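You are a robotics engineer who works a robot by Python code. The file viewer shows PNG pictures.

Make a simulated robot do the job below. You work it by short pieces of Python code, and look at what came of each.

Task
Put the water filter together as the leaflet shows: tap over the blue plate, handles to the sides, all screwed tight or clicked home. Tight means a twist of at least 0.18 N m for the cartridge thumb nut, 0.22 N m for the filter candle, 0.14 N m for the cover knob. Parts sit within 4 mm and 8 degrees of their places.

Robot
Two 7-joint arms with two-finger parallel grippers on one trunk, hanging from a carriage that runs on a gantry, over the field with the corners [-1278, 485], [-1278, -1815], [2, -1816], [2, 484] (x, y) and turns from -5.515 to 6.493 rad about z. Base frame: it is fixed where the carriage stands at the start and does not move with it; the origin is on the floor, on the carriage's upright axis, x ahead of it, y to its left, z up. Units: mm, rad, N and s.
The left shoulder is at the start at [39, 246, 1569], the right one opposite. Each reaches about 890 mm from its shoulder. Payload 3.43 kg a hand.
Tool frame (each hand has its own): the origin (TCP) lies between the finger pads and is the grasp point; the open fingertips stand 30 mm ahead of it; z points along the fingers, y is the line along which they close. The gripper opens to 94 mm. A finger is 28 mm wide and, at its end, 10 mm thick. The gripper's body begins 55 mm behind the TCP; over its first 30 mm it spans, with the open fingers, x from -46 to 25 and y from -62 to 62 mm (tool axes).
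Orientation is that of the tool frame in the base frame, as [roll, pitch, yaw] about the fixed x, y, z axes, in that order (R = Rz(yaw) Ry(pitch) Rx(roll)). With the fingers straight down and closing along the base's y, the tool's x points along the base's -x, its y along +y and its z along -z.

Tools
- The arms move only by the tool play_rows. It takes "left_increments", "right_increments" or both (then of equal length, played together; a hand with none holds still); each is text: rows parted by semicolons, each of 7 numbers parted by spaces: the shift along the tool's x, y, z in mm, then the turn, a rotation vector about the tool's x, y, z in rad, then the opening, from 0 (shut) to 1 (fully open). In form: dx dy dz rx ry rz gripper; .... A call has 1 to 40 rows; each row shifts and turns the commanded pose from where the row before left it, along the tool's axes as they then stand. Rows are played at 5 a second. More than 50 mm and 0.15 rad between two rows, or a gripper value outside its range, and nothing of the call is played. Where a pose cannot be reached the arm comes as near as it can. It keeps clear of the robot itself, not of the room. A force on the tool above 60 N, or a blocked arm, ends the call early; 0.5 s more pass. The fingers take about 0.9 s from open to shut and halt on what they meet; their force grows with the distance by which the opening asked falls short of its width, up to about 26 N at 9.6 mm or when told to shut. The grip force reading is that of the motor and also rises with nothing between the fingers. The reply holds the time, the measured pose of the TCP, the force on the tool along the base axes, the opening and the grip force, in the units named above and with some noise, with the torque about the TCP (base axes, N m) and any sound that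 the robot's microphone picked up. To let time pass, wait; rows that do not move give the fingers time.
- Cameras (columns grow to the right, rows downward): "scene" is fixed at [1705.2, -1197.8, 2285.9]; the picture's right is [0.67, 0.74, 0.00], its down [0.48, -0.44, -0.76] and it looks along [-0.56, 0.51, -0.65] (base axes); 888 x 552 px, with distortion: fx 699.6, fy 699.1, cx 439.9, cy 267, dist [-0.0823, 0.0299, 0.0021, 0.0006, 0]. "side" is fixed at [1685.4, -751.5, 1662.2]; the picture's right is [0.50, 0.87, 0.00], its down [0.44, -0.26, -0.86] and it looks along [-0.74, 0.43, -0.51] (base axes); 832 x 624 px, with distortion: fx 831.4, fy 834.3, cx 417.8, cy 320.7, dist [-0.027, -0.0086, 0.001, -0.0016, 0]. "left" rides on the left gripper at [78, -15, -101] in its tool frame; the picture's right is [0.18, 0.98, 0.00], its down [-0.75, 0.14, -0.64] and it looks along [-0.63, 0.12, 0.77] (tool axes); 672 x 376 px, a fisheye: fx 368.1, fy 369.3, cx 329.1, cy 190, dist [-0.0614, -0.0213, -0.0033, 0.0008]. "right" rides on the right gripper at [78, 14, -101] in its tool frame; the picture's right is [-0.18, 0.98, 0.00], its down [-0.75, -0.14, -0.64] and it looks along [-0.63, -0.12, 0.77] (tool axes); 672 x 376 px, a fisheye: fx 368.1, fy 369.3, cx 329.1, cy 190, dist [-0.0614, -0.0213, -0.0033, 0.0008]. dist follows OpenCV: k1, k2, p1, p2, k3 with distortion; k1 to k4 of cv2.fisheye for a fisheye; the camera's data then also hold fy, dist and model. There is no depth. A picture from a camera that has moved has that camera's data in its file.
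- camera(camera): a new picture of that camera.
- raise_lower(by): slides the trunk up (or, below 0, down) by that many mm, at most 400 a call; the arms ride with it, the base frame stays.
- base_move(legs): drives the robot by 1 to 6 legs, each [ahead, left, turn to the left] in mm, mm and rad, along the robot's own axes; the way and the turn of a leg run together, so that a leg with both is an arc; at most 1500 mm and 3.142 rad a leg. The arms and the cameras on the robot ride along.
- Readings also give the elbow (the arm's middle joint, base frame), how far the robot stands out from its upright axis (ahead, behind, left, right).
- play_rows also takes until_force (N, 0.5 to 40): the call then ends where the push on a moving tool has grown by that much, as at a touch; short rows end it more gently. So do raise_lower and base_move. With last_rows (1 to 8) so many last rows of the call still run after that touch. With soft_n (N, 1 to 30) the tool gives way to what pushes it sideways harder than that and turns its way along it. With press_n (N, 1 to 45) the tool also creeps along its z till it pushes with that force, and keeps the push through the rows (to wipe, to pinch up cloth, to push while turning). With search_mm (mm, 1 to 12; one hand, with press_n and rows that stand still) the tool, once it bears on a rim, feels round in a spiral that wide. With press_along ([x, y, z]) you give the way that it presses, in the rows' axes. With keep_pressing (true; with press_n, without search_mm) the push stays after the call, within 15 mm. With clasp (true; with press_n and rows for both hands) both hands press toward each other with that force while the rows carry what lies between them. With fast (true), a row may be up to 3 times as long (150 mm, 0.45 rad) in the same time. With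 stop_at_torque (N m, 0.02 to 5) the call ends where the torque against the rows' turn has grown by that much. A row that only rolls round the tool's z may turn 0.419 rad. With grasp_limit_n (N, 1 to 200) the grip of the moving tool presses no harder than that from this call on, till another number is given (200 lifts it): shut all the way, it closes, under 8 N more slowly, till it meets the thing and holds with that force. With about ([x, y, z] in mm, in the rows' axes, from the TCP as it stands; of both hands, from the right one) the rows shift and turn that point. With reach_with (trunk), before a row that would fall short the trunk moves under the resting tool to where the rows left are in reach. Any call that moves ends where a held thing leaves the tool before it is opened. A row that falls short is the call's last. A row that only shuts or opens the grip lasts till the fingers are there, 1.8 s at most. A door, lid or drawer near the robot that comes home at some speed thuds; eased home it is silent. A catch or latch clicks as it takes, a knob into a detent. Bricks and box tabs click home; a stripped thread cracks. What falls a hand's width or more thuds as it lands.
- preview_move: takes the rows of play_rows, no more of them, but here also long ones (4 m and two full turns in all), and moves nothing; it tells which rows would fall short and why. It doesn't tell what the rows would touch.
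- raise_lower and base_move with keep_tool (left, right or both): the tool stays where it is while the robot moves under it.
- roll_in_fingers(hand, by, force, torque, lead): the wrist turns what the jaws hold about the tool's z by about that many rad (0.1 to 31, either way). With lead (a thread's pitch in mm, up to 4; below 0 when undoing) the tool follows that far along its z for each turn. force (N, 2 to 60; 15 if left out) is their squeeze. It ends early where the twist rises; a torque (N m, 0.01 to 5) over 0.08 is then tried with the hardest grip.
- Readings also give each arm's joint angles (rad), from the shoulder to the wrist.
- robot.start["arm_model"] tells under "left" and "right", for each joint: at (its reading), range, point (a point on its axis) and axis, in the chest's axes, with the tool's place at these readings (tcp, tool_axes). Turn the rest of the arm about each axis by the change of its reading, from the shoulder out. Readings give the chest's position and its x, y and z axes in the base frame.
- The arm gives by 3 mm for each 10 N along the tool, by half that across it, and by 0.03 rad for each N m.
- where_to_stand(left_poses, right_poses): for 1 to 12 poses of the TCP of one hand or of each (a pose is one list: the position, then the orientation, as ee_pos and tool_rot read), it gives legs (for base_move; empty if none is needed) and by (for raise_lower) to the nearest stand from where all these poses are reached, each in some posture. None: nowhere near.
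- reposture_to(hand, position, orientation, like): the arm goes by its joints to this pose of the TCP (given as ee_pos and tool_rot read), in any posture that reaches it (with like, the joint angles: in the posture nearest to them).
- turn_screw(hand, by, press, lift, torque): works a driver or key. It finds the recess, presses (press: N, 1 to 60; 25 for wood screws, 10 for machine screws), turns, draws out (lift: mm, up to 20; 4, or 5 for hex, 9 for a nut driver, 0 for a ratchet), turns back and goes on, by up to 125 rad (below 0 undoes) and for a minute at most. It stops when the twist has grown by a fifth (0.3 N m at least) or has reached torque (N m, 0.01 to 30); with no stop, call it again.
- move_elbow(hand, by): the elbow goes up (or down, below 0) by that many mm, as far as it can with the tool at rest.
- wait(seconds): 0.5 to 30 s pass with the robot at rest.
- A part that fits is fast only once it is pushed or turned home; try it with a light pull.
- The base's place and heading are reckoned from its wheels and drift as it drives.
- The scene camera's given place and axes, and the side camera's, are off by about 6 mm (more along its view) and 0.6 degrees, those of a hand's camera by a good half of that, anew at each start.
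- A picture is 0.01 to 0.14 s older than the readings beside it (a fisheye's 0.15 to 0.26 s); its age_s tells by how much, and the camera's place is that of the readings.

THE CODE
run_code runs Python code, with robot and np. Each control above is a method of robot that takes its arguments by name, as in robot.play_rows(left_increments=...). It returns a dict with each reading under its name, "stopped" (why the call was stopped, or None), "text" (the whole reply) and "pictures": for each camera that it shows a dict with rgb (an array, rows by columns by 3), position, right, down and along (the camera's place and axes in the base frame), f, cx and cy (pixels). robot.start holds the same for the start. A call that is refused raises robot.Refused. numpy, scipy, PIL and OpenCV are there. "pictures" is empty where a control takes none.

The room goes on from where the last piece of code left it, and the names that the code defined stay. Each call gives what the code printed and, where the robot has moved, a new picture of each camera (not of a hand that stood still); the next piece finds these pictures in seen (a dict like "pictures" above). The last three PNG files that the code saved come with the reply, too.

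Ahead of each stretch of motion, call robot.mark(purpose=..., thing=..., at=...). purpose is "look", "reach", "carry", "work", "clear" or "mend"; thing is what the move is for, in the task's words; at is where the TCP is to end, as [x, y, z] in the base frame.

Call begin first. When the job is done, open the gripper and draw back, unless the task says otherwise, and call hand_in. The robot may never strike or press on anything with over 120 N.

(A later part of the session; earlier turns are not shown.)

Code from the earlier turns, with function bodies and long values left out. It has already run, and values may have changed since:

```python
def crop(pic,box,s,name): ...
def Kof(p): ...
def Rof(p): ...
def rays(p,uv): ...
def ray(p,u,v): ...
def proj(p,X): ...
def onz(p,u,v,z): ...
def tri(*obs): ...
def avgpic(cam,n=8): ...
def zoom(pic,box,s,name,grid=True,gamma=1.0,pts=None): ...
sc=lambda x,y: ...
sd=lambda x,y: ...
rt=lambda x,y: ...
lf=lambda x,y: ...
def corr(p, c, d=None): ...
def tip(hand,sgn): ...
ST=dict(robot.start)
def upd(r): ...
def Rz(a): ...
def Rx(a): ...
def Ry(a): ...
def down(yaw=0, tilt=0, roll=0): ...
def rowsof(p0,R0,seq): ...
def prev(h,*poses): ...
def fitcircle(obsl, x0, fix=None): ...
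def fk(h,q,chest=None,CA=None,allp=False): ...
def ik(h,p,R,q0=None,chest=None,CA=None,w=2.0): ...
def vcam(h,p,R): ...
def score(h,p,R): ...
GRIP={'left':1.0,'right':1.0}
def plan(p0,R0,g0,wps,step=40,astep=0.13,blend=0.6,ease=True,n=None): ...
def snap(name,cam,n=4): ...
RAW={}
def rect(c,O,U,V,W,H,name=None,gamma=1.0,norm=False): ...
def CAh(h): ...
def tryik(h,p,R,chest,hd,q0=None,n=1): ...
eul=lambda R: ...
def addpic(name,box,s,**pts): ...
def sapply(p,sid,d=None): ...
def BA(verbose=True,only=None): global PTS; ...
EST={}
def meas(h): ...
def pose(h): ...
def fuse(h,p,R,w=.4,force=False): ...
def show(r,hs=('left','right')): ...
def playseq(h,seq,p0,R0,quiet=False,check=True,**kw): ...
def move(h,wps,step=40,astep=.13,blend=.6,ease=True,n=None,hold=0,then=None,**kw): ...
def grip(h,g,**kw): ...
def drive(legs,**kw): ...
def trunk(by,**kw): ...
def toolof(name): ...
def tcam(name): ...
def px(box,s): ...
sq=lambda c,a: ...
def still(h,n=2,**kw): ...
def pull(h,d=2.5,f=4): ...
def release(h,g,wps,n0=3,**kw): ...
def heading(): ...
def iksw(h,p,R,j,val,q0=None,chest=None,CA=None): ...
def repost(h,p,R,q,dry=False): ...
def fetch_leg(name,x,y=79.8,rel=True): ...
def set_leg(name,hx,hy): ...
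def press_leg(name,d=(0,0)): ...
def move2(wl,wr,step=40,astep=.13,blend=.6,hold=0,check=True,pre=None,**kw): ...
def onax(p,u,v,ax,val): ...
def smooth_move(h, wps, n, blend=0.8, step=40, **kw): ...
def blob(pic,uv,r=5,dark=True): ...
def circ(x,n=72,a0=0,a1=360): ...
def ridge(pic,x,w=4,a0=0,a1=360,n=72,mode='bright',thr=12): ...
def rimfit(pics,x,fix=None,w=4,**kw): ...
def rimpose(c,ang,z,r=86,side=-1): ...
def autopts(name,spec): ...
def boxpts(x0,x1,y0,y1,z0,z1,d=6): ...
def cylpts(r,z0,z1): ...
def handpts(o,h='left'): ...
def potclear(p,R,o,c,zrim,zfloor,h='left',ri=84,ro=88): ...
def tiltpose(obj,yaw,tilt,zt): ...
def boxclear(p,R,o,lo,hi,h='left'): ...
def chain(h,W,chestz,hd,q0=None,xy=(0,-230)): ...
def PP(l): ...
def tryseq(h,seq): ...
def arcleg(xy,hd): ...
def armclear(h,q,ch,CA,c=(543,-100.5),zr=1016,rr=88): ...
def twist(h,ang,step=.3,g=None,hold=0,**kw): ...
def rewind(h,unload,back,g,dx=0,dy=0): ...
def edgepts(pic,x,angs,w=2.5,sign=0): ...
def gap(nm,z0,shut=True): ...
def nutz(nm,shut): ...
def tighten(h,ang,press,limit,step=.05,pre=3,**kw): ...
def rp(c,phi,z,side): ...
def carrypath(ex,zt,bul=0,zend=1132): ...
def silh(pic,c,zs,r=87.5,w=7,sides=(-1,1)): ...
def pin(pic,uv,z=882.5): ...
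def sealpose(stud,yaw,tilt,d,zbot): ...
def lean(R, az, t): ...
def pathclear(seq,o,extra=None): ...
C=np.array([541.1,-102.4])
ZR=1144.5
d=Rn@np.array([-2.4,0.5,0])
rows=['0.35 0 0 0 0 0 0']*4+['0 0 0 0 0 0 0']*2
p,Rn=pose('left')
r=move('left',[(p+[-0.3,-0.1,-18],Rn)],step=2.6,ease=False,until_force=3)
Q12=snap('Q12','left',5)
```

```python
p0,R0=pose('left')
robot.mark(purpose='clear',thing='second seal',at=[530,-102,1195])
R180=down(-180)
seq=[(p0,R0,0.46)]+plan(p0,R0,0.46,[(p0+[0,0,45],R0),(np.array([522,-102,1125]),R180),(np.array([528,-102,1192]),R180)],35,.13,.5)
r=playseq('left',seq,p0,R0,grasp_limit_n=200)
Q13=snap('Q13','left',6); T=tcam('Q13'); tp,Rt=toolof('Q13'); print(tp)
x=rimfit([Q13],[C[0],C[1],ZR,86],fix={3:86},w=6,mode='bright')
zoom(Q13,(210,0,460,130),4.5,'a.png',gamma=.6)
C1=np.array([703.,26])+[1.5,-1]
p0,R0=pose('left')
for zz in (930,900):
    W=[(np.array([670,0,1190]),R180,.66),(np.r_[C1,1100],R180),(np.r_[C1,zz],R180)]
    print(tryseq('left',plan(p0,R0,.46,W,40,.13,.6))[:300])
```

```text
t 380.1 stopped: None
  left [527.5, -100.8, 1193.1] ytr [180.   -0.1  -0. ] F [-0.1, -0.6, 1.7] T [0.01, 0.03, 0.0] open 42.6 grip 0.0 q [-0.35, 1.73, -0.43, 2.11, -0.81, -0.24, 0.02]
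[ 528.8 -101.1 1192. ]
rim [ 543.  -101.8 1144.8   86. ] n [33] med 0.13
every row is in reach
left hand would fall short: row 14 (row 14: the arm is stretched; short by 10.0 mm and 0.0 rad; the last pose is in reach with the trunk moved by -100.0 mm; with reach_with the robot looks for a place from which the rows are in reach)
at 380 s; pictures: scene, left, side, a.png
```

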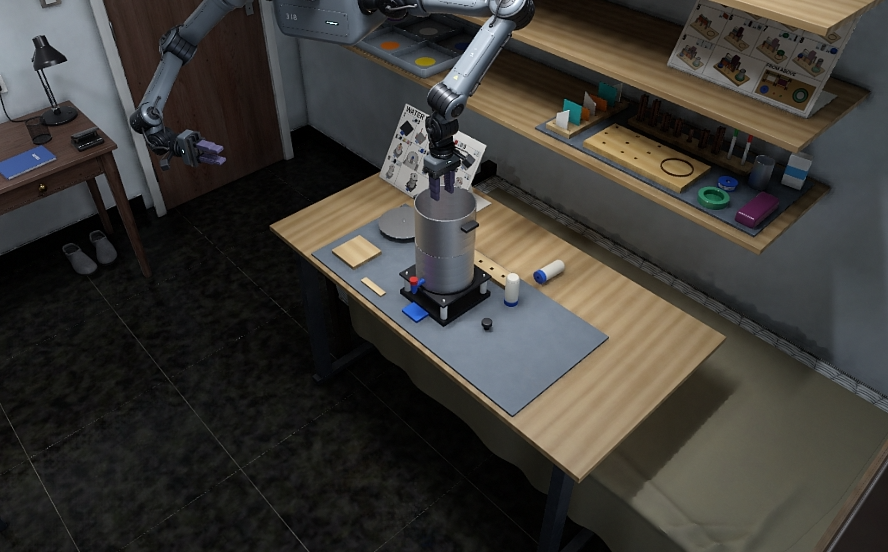

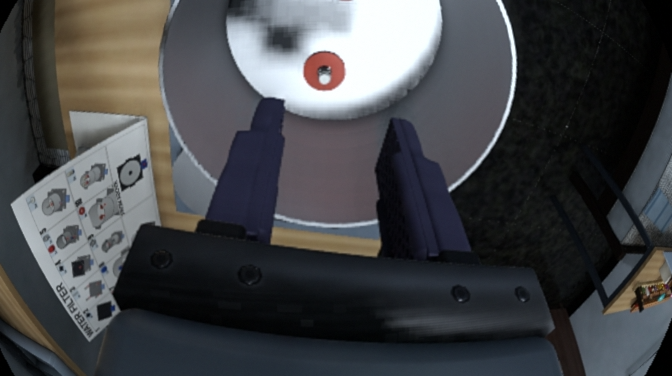

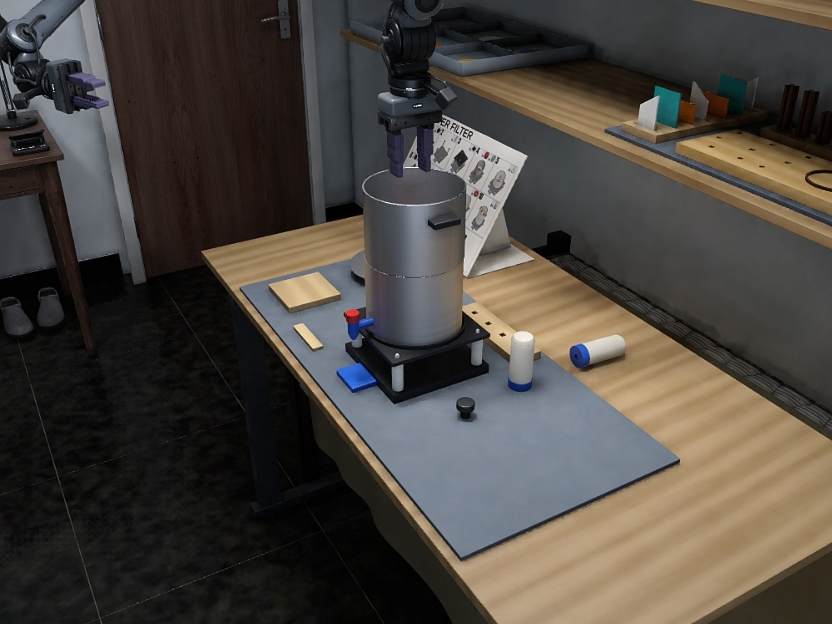

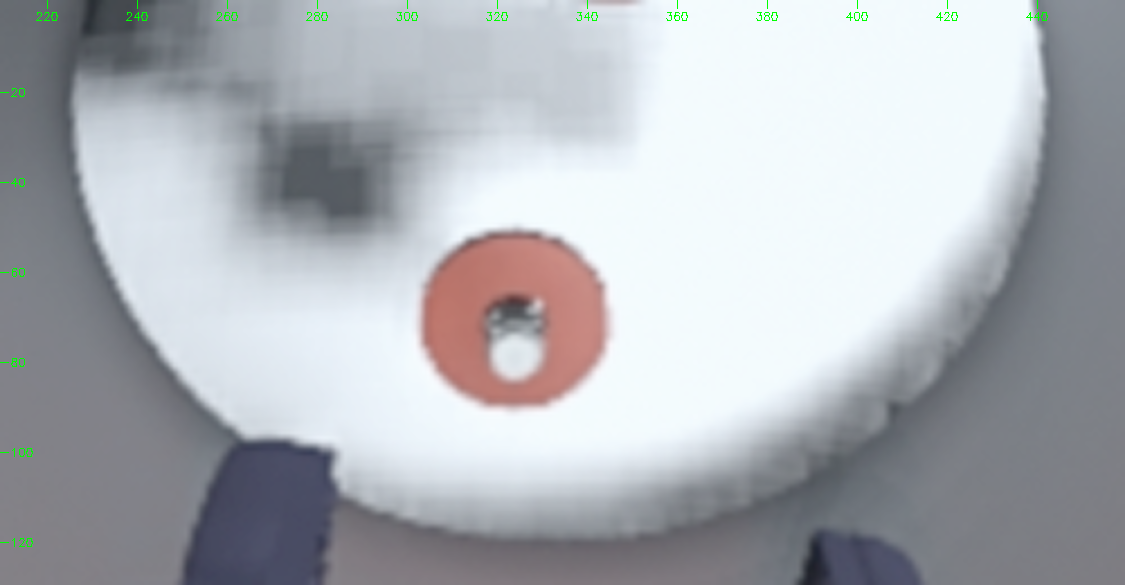

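```python
P=px((210,0,460,130),4.5)
stn=onz(Q13,*P(515,358),x[2]-106.5); print('near stud',stn,stn[:2]-x[:2])
fl0,e=fitcircle([(Q13,edgepts(Q13,[x[0],x[1],x[2]-126,84.5],np.arange(95,266,6),3))],[x[0],x[1],x[2]-126,84.5],fix={2:x[2]-126}); print('floor',fl0,e,stn[:2]-fl0[:2])
NEAR_RIM=stn[:2]-x[:2]; NEAR_FLOOR=stn[:2]-fl0[:2]; C=x[:2].copy()
robot.mark(purpose='reach',thing='first filter candle',at=[704.5,25,897])
r=move('left',[(np.array([670,0,1190]),R180,.66),(np.r_[C1,1100],R180),(np.r_[C1,1005],R180)])
q=np.array(ST['left_joint angles']); ch=np.array(ST['chest position']); CA=np.array(ST['chest axes']).T
print(ch,ST['left_elbow'],armclear('left',q,ch-[0,0,110],CA,c=C,zr=1144.5))
trunk(-62)
R1=snap('R1','left',5); T=tcam('R1'); tp,Rt=toolof('R1'); print(tp)
zoom(R1,(250,0,420,190),5,'a.png',gamma=1,pts=np.r_[proj(T,circ([0,0,tp[2]-892,19],30)),proj(T,circ([0,0,tp[2]-787,21],30))])
```

```text
near stud [ 503.  -101.1 1038.3] [-40.    0.7]
floor [ 543.  -101.6 1018.8   84.9] 0.7871212722291864 [-40.    0.5]
t 382.9 stopped: None
  left [705.6, 24.9, 1006.9] ytr [-179.9    0.1   -0. ] F [-0.1, 0.2, 0.1] T [0.01, 0.0, 0.01] open 62.0 grip 0.1 q [-0.06, 1.17, -0.65, 0.95, -0.77, 0.04, -0.9]
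[  -1.3  -61.4 1627.5] [527.5, 111.6, 1480.1] {'tube': 78, 'j5': 60, 'j6': 75}
t 384.2 stopped: None
  left [704.5, 23.8, 944.2] ytr [180.    0.1  -0. ] F [-0.4, -0.4, -0.6] T [0.01, 0.01, -0.01] open 62.0 grip 0.0 q [-0.06, 1.16, -0.64, 0.93, -0.77, 0.03, -0.91]
  right [-11.1, -505.0, 1167.6] ytr [114.1  -0.1 -89.7] F [-0.6, -0.1, -0.8] T [-0.02, 0.01, 0.02] open 27.8 grip 0.1 q [0.33, 0.83, -0.72, 1.37, -1.05, 0.94, -1.49]
[-0.4, -61.5, 1567.1]
[704.7  23.7 943.3]
at 384 s; pictures: scene, right, left, side, a.png
```

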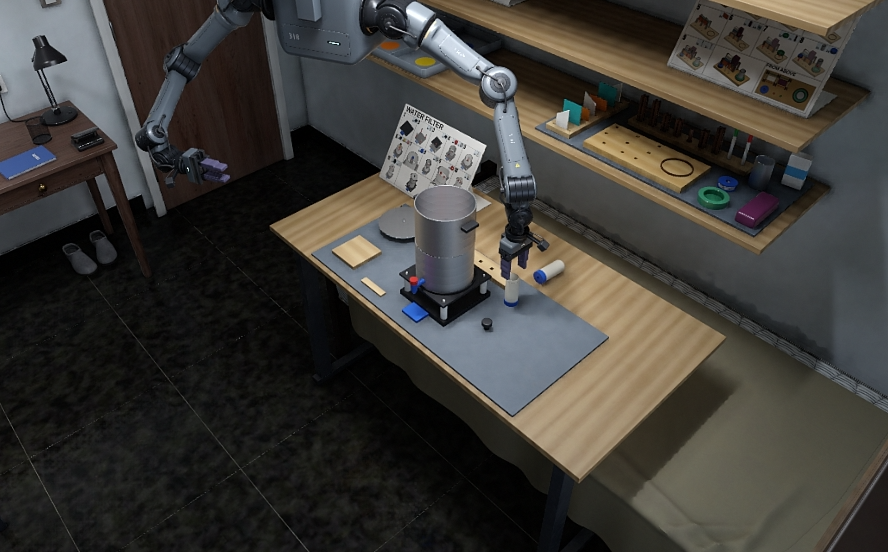

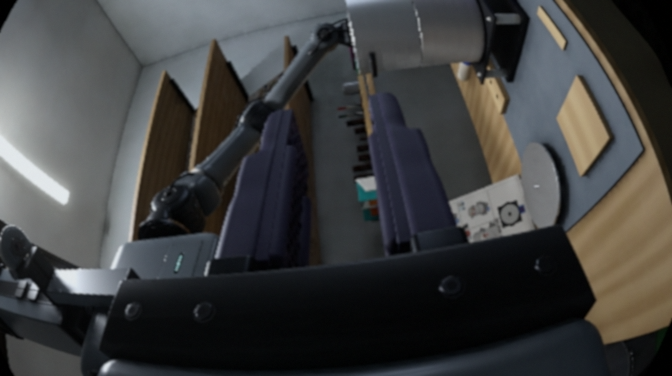

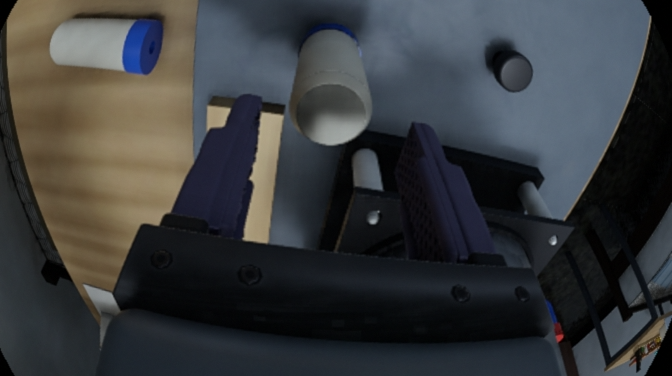

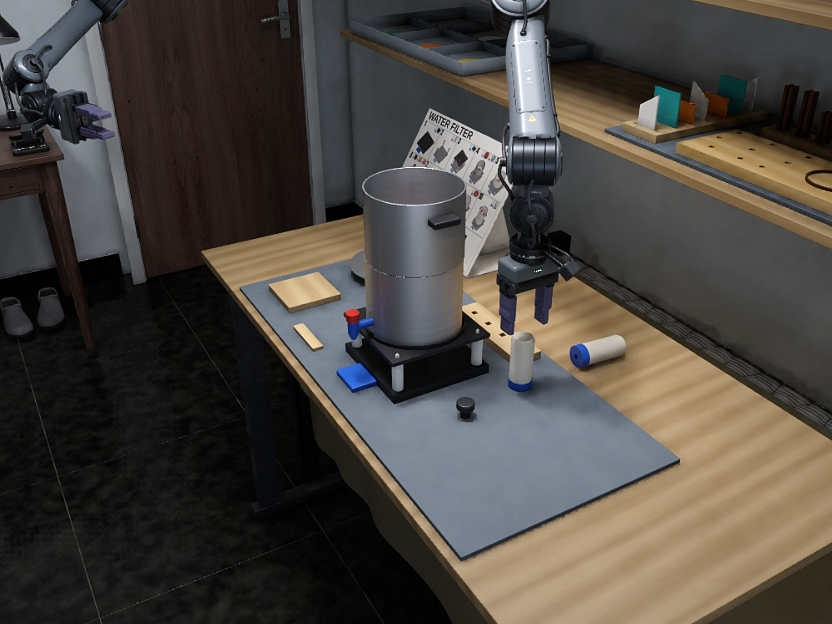

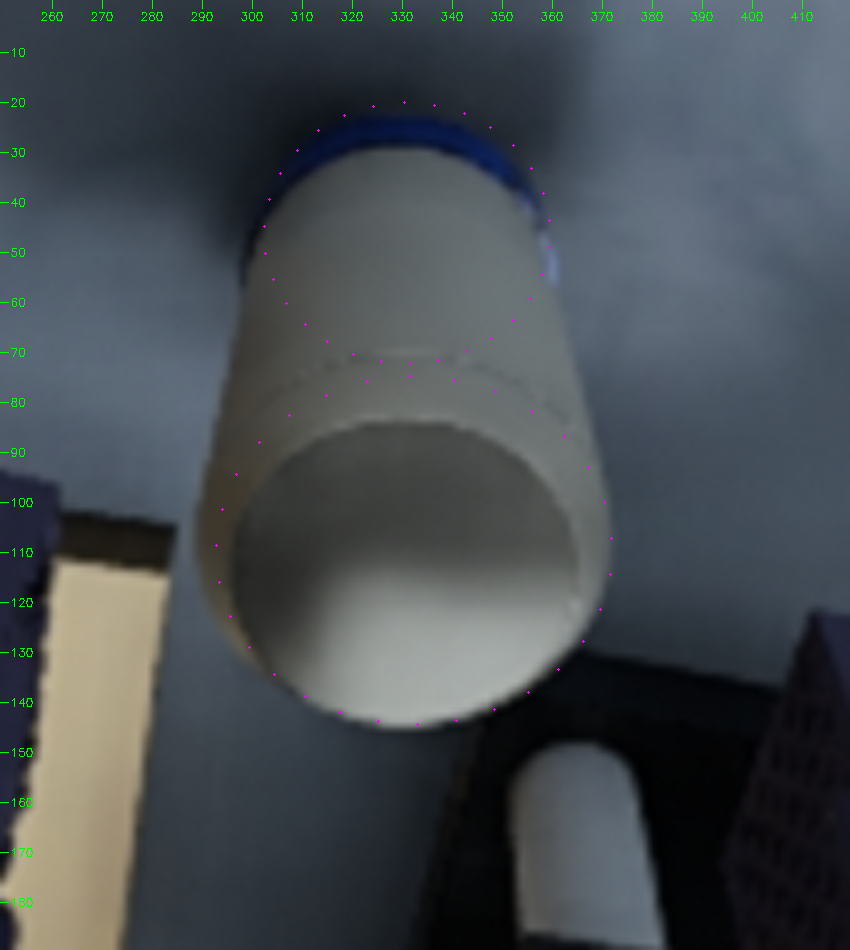

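```python
P=px((250,0,420,190),5)
top=PP([(232,565),(250,495),(310,440),(400,419),(490,437),(555,490),(580,570),(560,650),(495,705),(405,728),(315,705),(252,645)])
bot=PP([(250,225),(280,170),(335,130),(400,118),(465,130),(520,170),(548,225)])
mid=PP([(270,220),(320,170),(400,147),(480,170),(525,215)])
xb,e=fitcircle([(R1,bot)],[703,26,787,22],fix={2:787.5}); print('base',xb,e)
print('blue top',fitcircle([(R1,mid)],[703,26,805,21],fix={0:xb[0],1:xb[1],3:21}))
xt,e=fitcircle([(R1,top)],[703,26,892,17],fix={0:xb[0]}); print('top',xt,e)
print(fitcircle([(R1,top)],[703,26,892,17],fix={2:892}))
sh=PP([(265,405),(320,368),(400,354),(480,368),(545,405),(570,425)]); print('shoulder',fitcircle([(R1,sh)],[703,26,885,21],fix={0:xb[0],1:xb[1],3:21}))
o=np.array(R1['position']); 
for u in [(196,545),(613,540)]:
    d=ray(R1,*P(*u))[:2]; d/=np.linalg.norm(d); v=xb[:2]-o[:2]; print('r',d[0]*v[1]-d[1]*v[0])
R1s=snap('R1s','side',4); zoom(R1s,(495,320,640,400),7,'b.png',gamma=.9)
print('side top',tri((R1,*P(406,573)),(R1s,522.6,337.3)))
zoom(R1,(30,0,190,100),6,'a.png')
```

```text
base [700.8  23.8 787.5  22.6] 0.07008966305680038
blue top (array([700.8,  23.8, 800.2,  21. ]), np.float64(0.15118570590964153))
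top [700.8  23.6 889.1  17.3] 0.17003590240750782
(array([702.3,  23.9, 892. ,  17. ]), np.float64(0.16694867722045403))
shoulder (array([700.8,  23.8, 881.7,  21. ]), np.float64(0.14013558165442314))
r 20.665363612993552
r -20.78387723933007
side top (array([703.2,  24.5, 890.2]), array([1.3, 1.3]))
at 384 s; pictures: b.png, a.png
```

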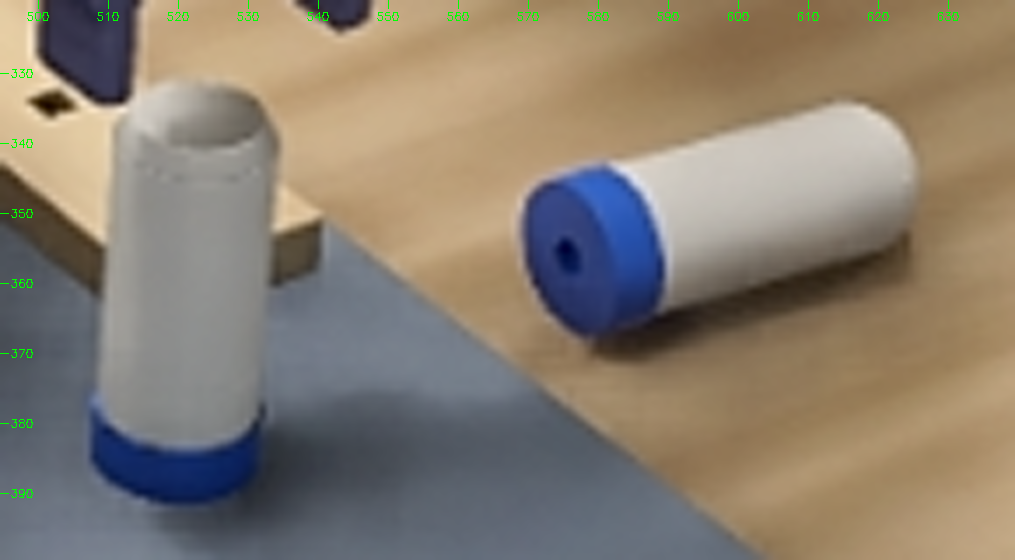

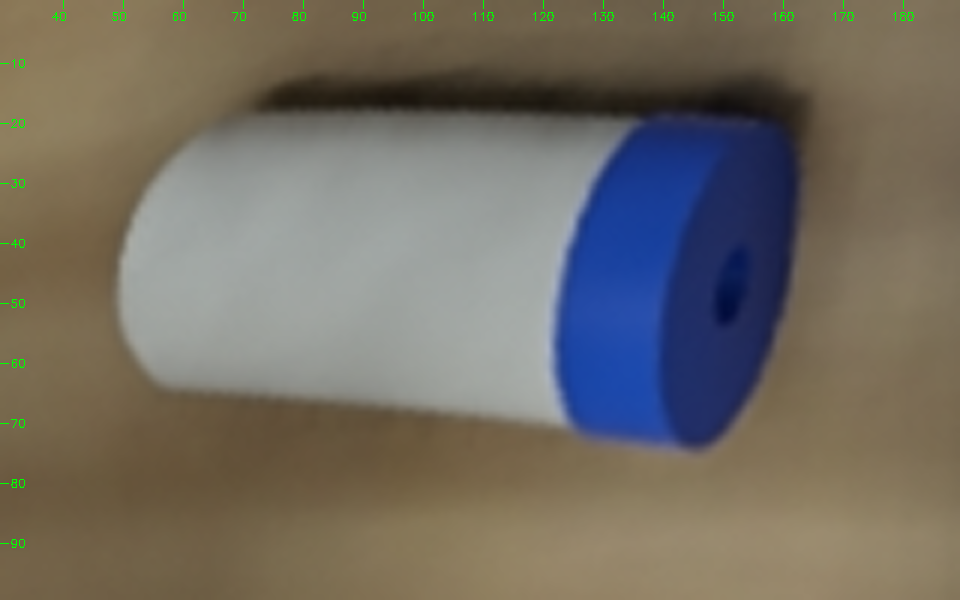

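```python
def fingerwire(o,th=18):
    L=[]
    for k in(-1,1):
        for (t,z0,z1) in ((10,0,30),(th,-55,0)):
            for xx in(-14,14):
                for yy in(k*o/2,k*(o/2+t)):
                    L+=[[xx,yy,z] for z in np.linspace(z0,z1,7)]
    return np.array(L,float)
Wp=fingerwire(62)
zoom(R1s,(485,265,570,345),11,'a.png',gamma=.6,pts=proj(R1s,Wp@Rt.T+tp))
zoom(R1,(150,80,520,280),3,'b.png',gamma=.55,pts=proj(T,Wp))
```

```text
at 384 s; pictures: a.png, b.png
```

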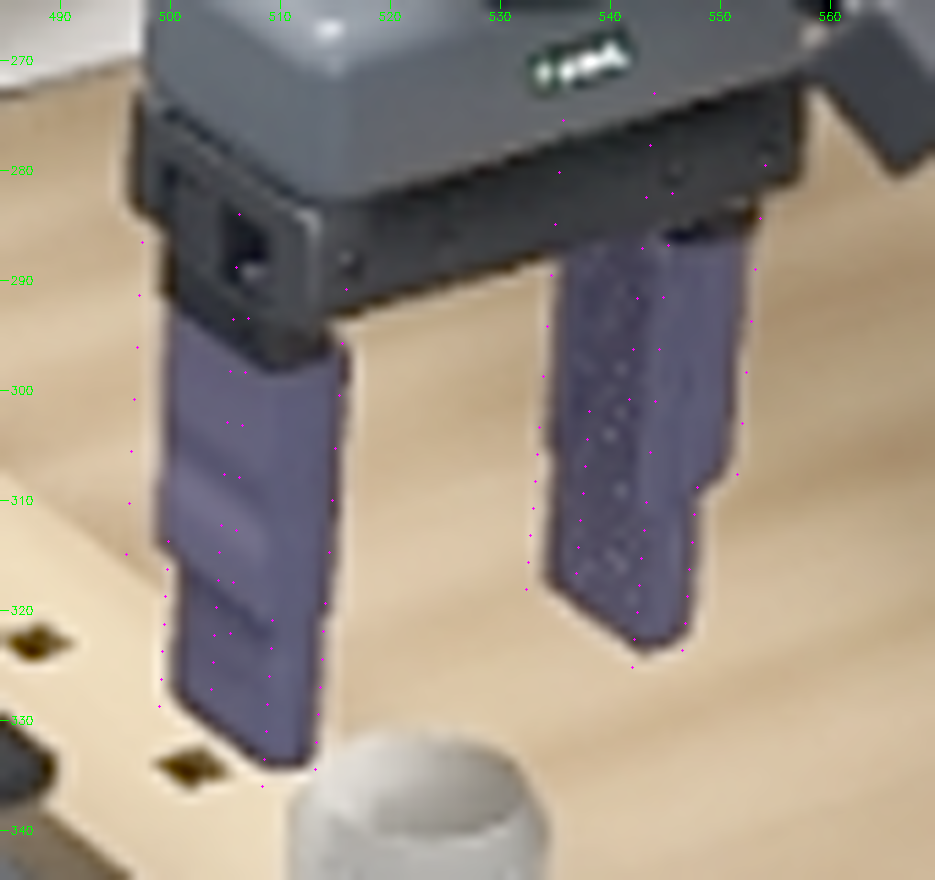

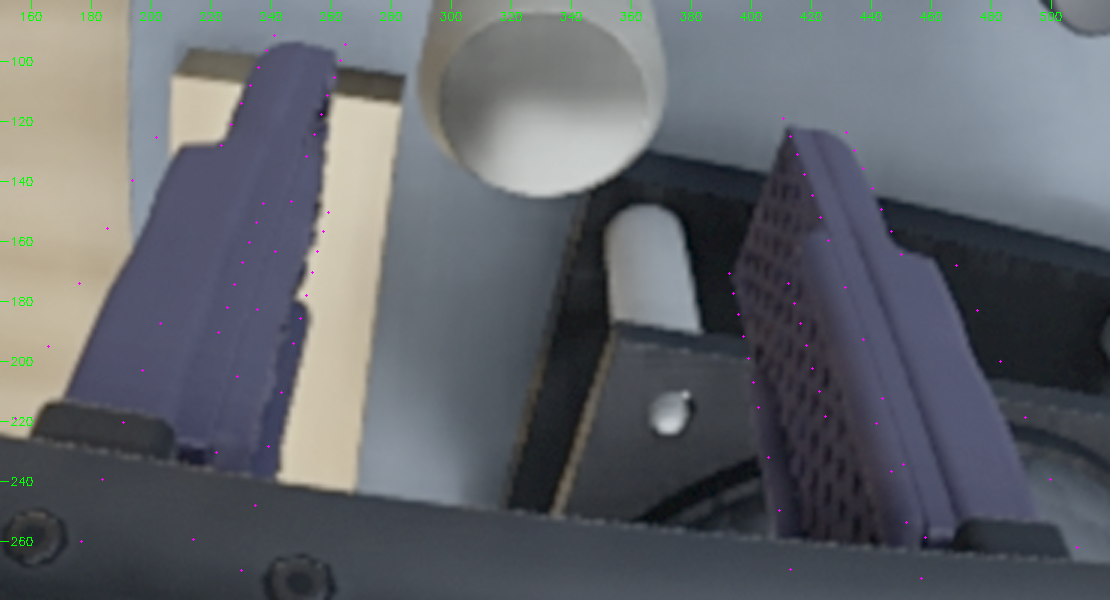

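```python
p,Rn=pose('left'); print(p)
r=move('left',[(np.array([p[0]-3.0,p[1]+0.2,915]),R180),(np.array([p[0]-3.0,p[1]+0.2,891]),R180)],step=18,then=0.0)
R2=snap('R2','left',5); T=tcam('R2'); tp,Rt=toolof('R2'); print(tp)
zoom(R2,(250,20,420,230),4.5,'a.png',gamma=.8,pts=np.r_[proj(T,circ([0,0,tp[2]-889.5,17.2],30)),proj(T,circ([0,0,tp[2]-787.5,22.6],30))])
```

```text
[704.5  23.8 944.2]
t 386.7 stopped: None
  left [700.6, 25.0, 892.0] ytr [-179.9    0.1   -0. ] F [0.1, 0.0, -0.2] T [-0.02, -0.02, 0.01] open 41.4 grip 25.7 q [0.14, 0.97, -0.77, 0.58, -0.75, 0.08, -1.09]
[702.6  25.9 891.9]
at 387 s; pictures: scene, left, side, a.png
```

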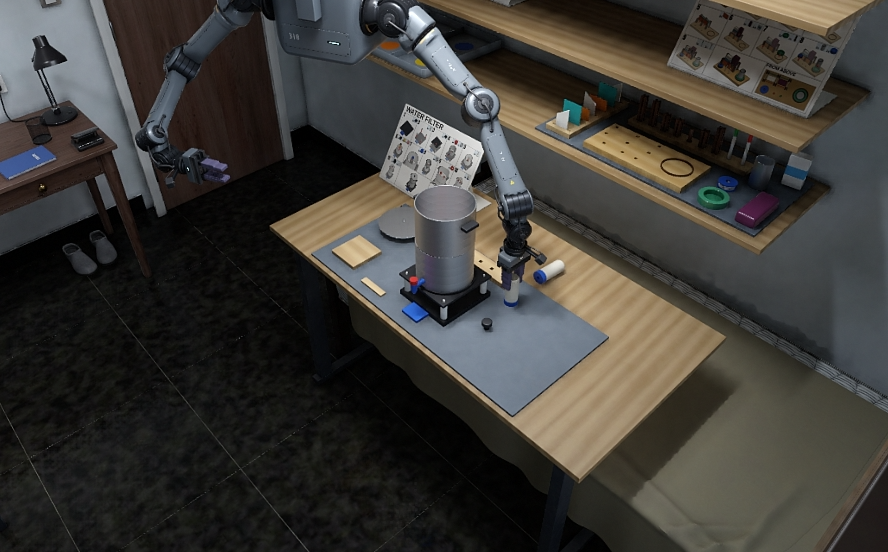

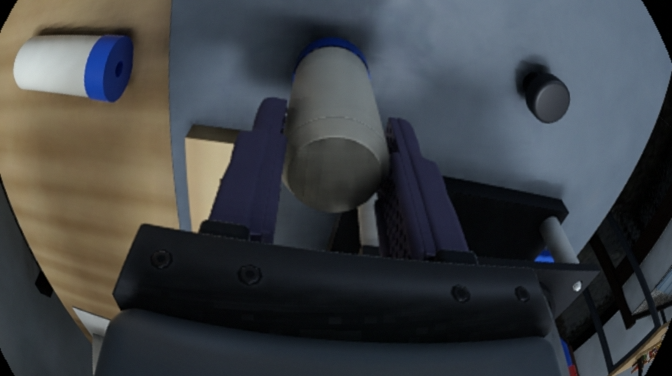

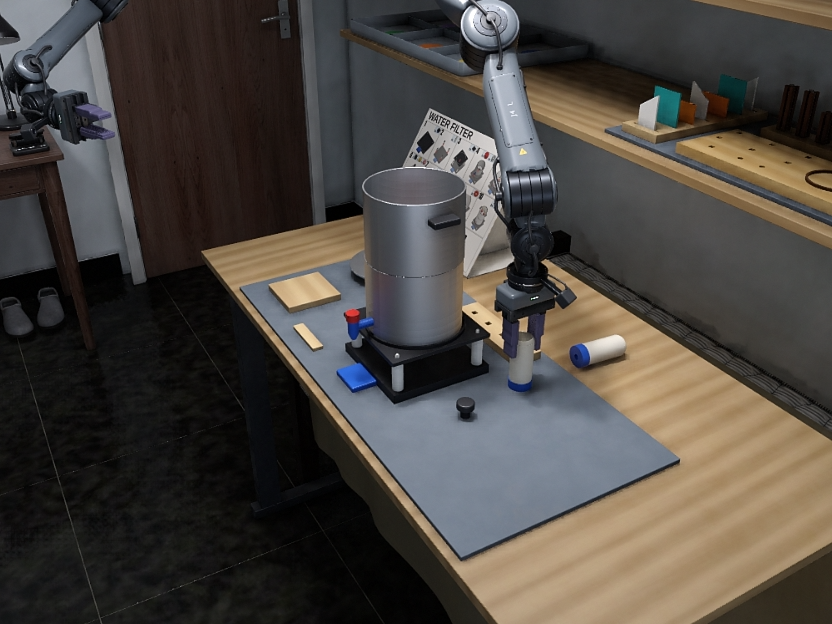

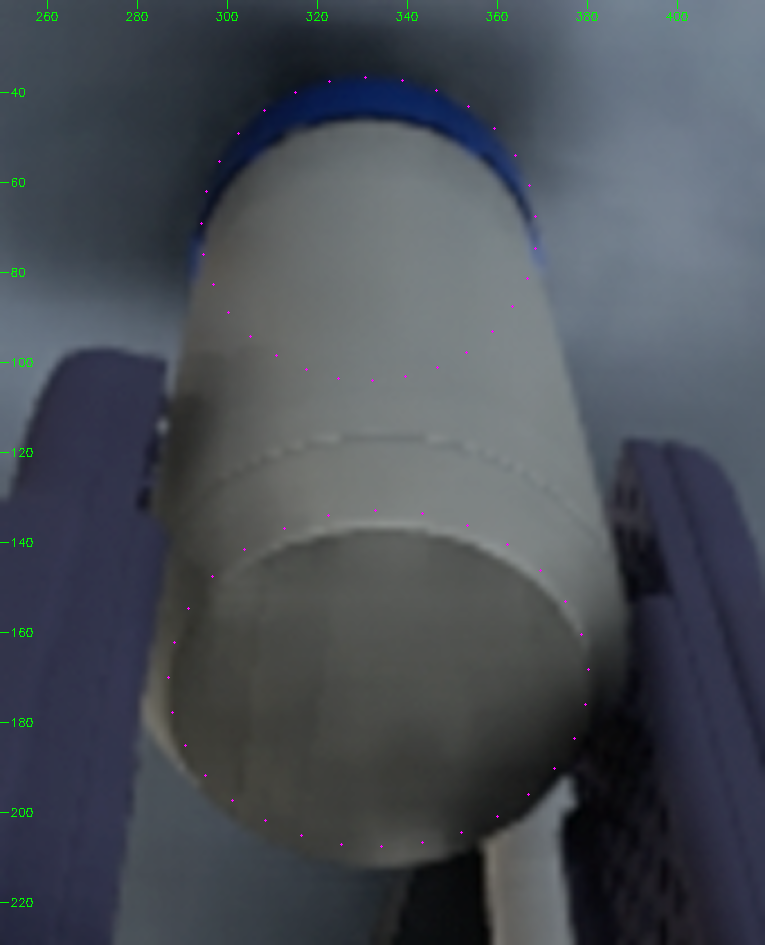

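```python
robot.mark(purpose='carry',thing='first filter candle',at=[503,-101,1135])
trunk(60)
p0,R0=pose('left')
SN=C+NEAR_RIM; print(SN)
W=[(np.array([685,12,1272]),R180),(np.r_[SN+[14,6],1276],R180),(np.r_[SN+[3,0],1215],R180),(np.r_[SN,1153],R180)]
seq=plan(p0,R0,0,W,40,.13,.5)
def candleclear(seq,L=104.5,r=22.6):
    m=1e9
    for a,b in zip(seq[:-1],seq[1:]):
        for t in (0,.5):
            p=a[0]+(b[0]-a[0])*t; B=p+a[1]@[0,0,L]; rr=np.hypot(*(B[:2]-C))
            dr=max(84.5-rr-r,rr-r-88,0); dz=max(B[2]-ZR,0); m=min(m,np.hypot(dr,dz))
    return m
print(candleclear(seq),tryseq('left',seq+[(seq[-1][0]-[0,0,25],R180,0)]))
assert candleclear(seq)>12
r=playseq('left',seq,p0,R0)
R3=snap('R3','left',6); T=tcam('R3'); tp,Rt=toolof('R3'); print(tp,ST['left_elbow'])
x=rimfit([R3],[C[0],C[1],ZR,86],fix={3:86},w=6,mode='bright')
zoom(R3,(180,0,480,150),4,'a.png',gamma=.6,pts=np.r_[proj(T,circ([0,0,104.5,22.6],30)),proj(R3,circ([x[0],x[1],x[2]-126,84.9],90))])
```

```text
t 388.0 stopped: None
  left [701.6, 25.1, 952.7] ytr [-179.9    0.1   -0.1] F [0.2, 0.8, -1.1] T [0.02, 0.03, -0.01] open 41.4 grip 25.4 q [0.12, 0.98, -0.75, 0.61, -0.76, 0.07, -1.08]
  right [-9.2, -504.7, 1226.5] ytr [113.9  -0.1 -89.7] F [0.4, -0.2, 0.9] T [-0.03, 0.0, 0.01] open 27.8 grip 0.2 q [0.32, 0.83, -0.7, 1.39, -1.05, 0.94, -1.48]
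[-0.3, -61.4, 1623.5]
[ 503.  -101.1]
22.266085516629325 every row is in reach
t 392.2 stopped: None
  left [503.0, -102.1, 1152.7] ytr [-179.8   -0.1    0.5] F [-0.4, 0.8, -1.8] T [0.03, -0.02, 0.02] open 41.4 grip 25.9 q [-0.96, 1.86, -0.03, 2.1, -0.56, -0.29, 0.1]
[ 503.  -101.3 1151.9] [576.1, 49.4, 1656.8]
rim [ 543.  -102.1 1145.5   86. ] n [28] med 0.25
at 392 s; pictures: scene, right, left, side, a.png
```

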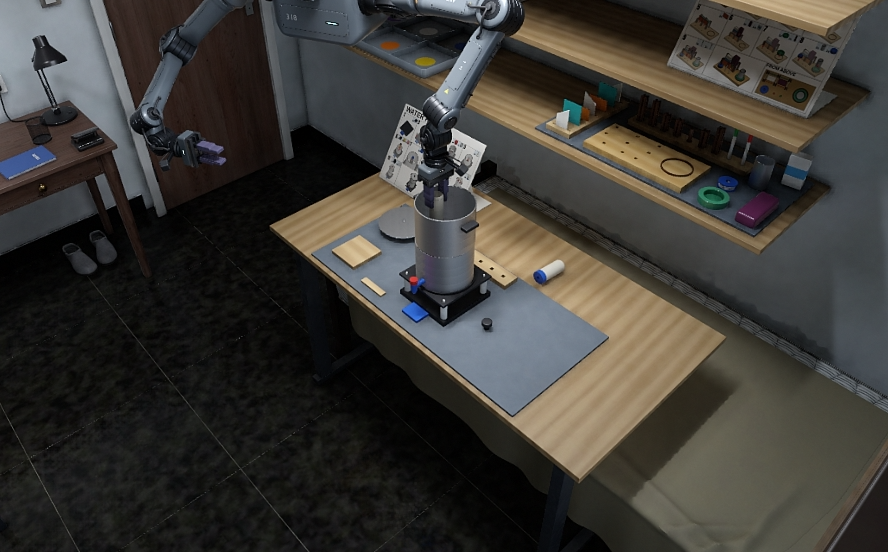

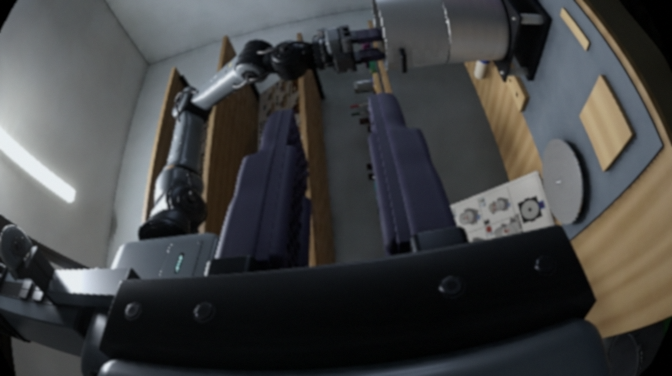

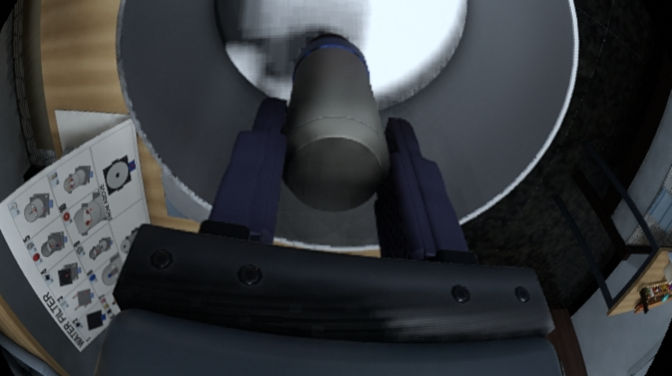

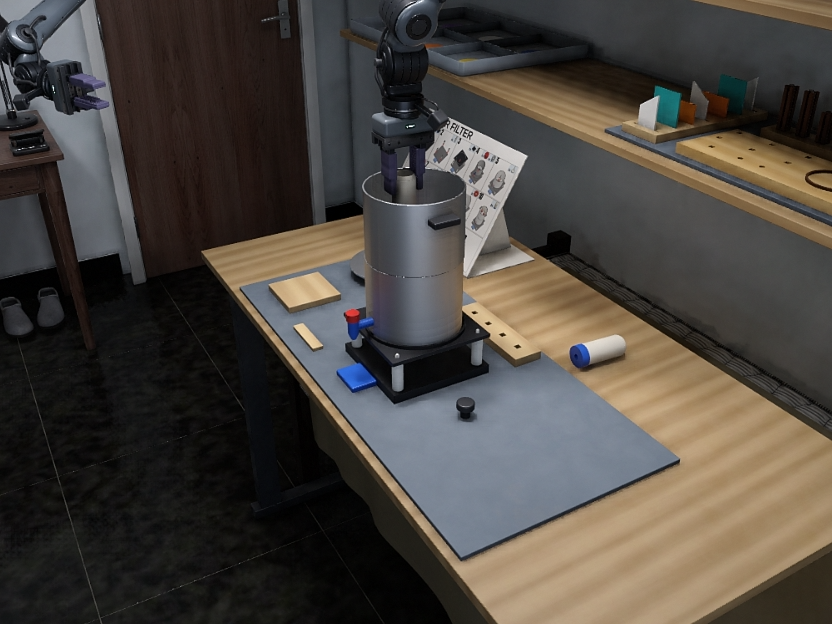

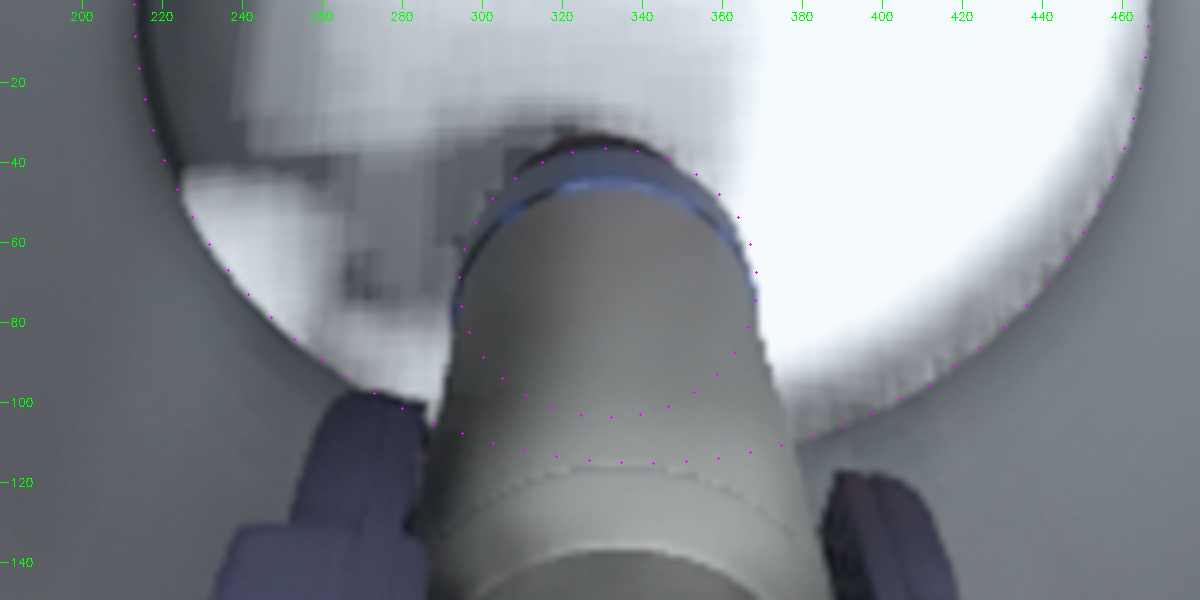

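```python
def studcheck(nm,relrim,relfloor,L=104.5,angs=None,base0=(0,0)):
    pic=corr(RAW[nm],'left'); T=tcam(nm); tp,Rt=toolof(nm)
    x=rimfit([pic],[C[0],C[1],ZR,86],fix={3:86},w=6,mode='bright')
    yaw=np.degrees(np.arctan2(-Rt[1,0],-Rt[0,0]))
    A=(yaw+np.r_[np.arange(-100,-34,5),np.arange(35,101,5)]) if angs is None else angs
    fl=[x[0],x[1],x[2]-126,84.9]
    for it in range(2):
        uv=[u for u in edgepts(pic,fl,A,2.5) if 2<u[1]<374]
        fl,e=fitcircle([(pic,uv)],fl,fix={2:x[2]-126,3:84.9})
    b=[*base0,L,22.6]
    for it in range(2): b,eb=fitcircle([(T,edgepts(T,b,np.r_[np.arange(-75,-34,5),np.arange(35,76,5)],1.5))],b,fix={2:L,3:22.6})
    bw=tp+Rt@b[:3]
    print('base tool',b[:2],round(eb,2),'world',bw,'| stud by rim',x[:2]+relrim,'by floor',fl[:2]+relfloor,round(e,2))
    return x,fl,bw,pic
x,fl,bw,_=studcheck('R3',NEAR_RIM,NEAR_FLOOR)
P=px((180,0,480,150),4); print('seal edge',onz(R3,*P(598,133),x[2]-125.5))
zoom(R3,(290,20,375,85),12,'a.png',gamma=.6,pts=np.r_[proj(T,circ([0,0,104.5,22.6],60)),proj(R3,circ([*(x[:2]+NEAR_RIM),x[2]-125.5,17.6],60))])
```

```text
rim [ 543.  -102.1 1145.5   86. ] n [28] med 0.25
base tool [-0.4 -0.7] 0.5 world [ 502.9 -101.7 1047.4] | stud by rim [ 503.1 -101.4] by floor [ 503.3 -101.5] 0.5
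seal edge [ 520.3  -98.  1020. ]
at 392 s; pictures: a.png
```

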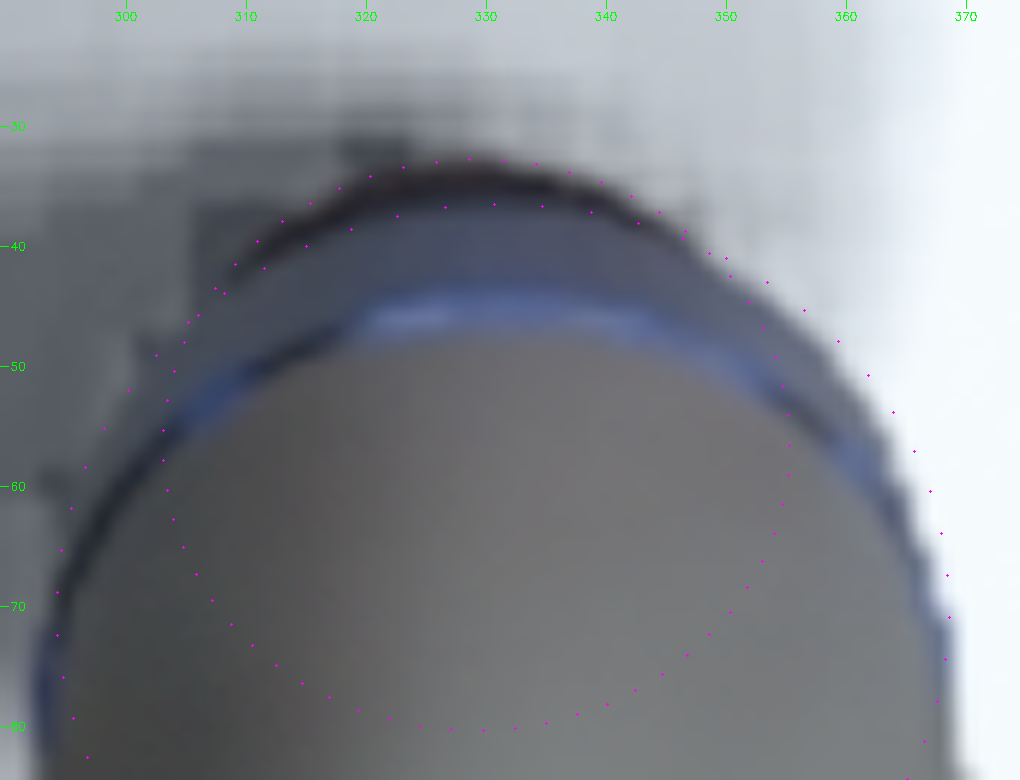

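```python
p,Rn=pose('left')
r=move('left',[(p+[0.2,0,-28],Rn)],step=2.2,ease=False,until_force=3)
R4=snap('R4','left',5); x,fl,bw,_=studcheck('R4',NEAR_RIM,NEAR_FLOOR); print('base above floor',bw[2]-(x[2]-126))
```

```text
t 394.2 stopped: stopped in row 7 (left hand): the force on the tool changed by as much as was asked; the commanded pose now lies on the row's line, as far along as the tool got
  left [502.5, -101.1, 1139.6] ytr [-179.8   -0.1    0.5] F [-0.3, -0.3, -1.7] T [0.02, -0.02, -0.05] open 41.4 grip 25.8 q [-1.07, 1.87, 0.04, 2.07, -0.53, -0.29, 0.09]
rim [ 542.1 -101.9 1144.4   86. ] n [23] med 0.05
base tool [-0.5 -0.5] 0.38 world [ 501.8 -101.  1034.6] | stud by rim [ 502.1 -101.2] by floor [ 501.5 -101.4] 0.36
base above floor 16.24350533136476
at 394 s; pictures: scene, left, side
```

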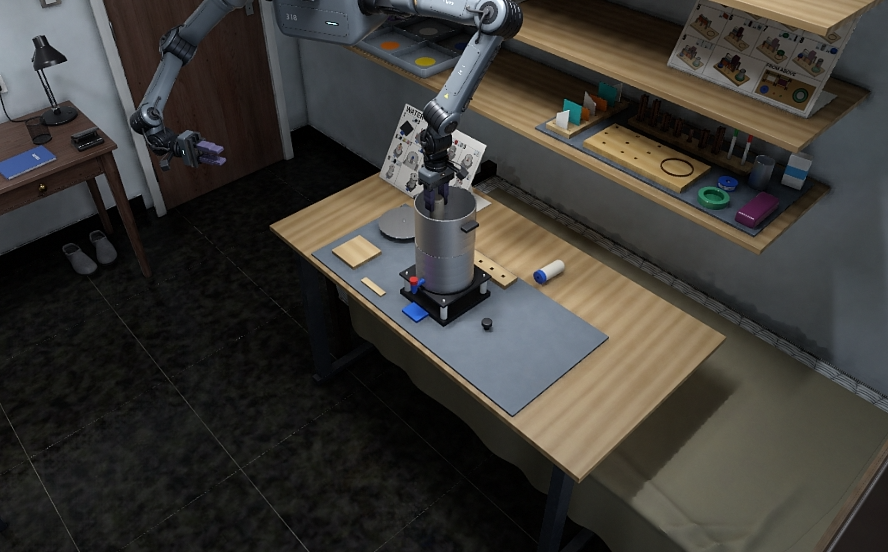

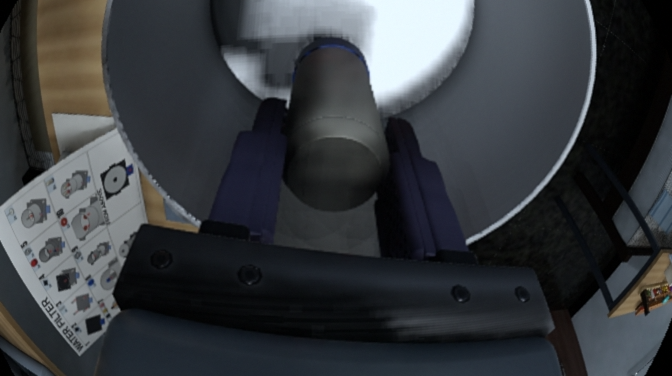

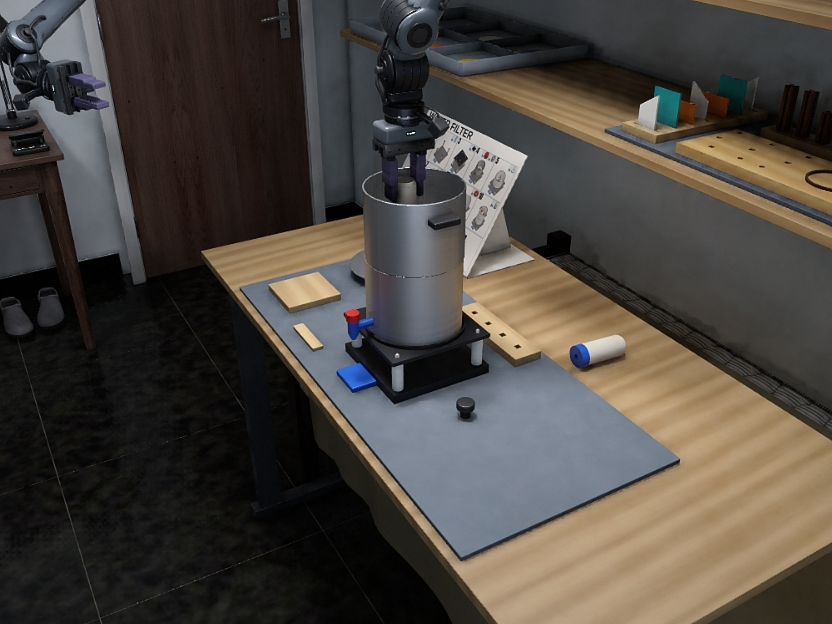

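```python
def feel(h,pts,press,zgoal):
    cur=np.zeros(2)
    for i in range(0,len(pts),3):
        rows=[]
        for q in pts[i:i+3]:
            d=np.array(q)-cur; cur=np.array(q); rows.append('%.2f %.2f 0 0 0 0 %.3f'%(d[0],d[1],GRIP[h]))
        r=upd(robot.play_rows(**{h+'_increments':'; '.join(rows)},press_n=press)); EST.pop(h,None)
        print(cur,r[h+'_ee_pos'],r[h+'_contact_force'],r['stopped'])
        if r[h+'_ee_pos'][2]<zgoal or r['stopped']: break
    return r,cur
sp=[(0,0),(0.5,0),(0.8,0.4),(0.5,0.9),(-0.2,1.0),(-0.9,0.6),(-1.1,-0.2),(-0.7,-1.0),(0.2,-1.2),(1.0,-0.9),(1.5,0),(1.2,1.1)]
r,cur=feel('left',sp,3,1136.5)
```

```text
[0.8 0.4] [503.0, -101.5, 1139.2] [-0.6, 0.5, 0.8] None
[-0.9  0.6] [503.4, -101.4, 1139.8] [0.3, 0.3, 0.4] None
[ 0.2 -1.2] [504.2, -101.2, 1139.5] [-0.4, -1.0, 1.0] None
[1.2 1.1] [502.7, -101.1, 1140.0] [-0.5, 0.3, 0.5] None
at 398 s; pictures: scene, side
```

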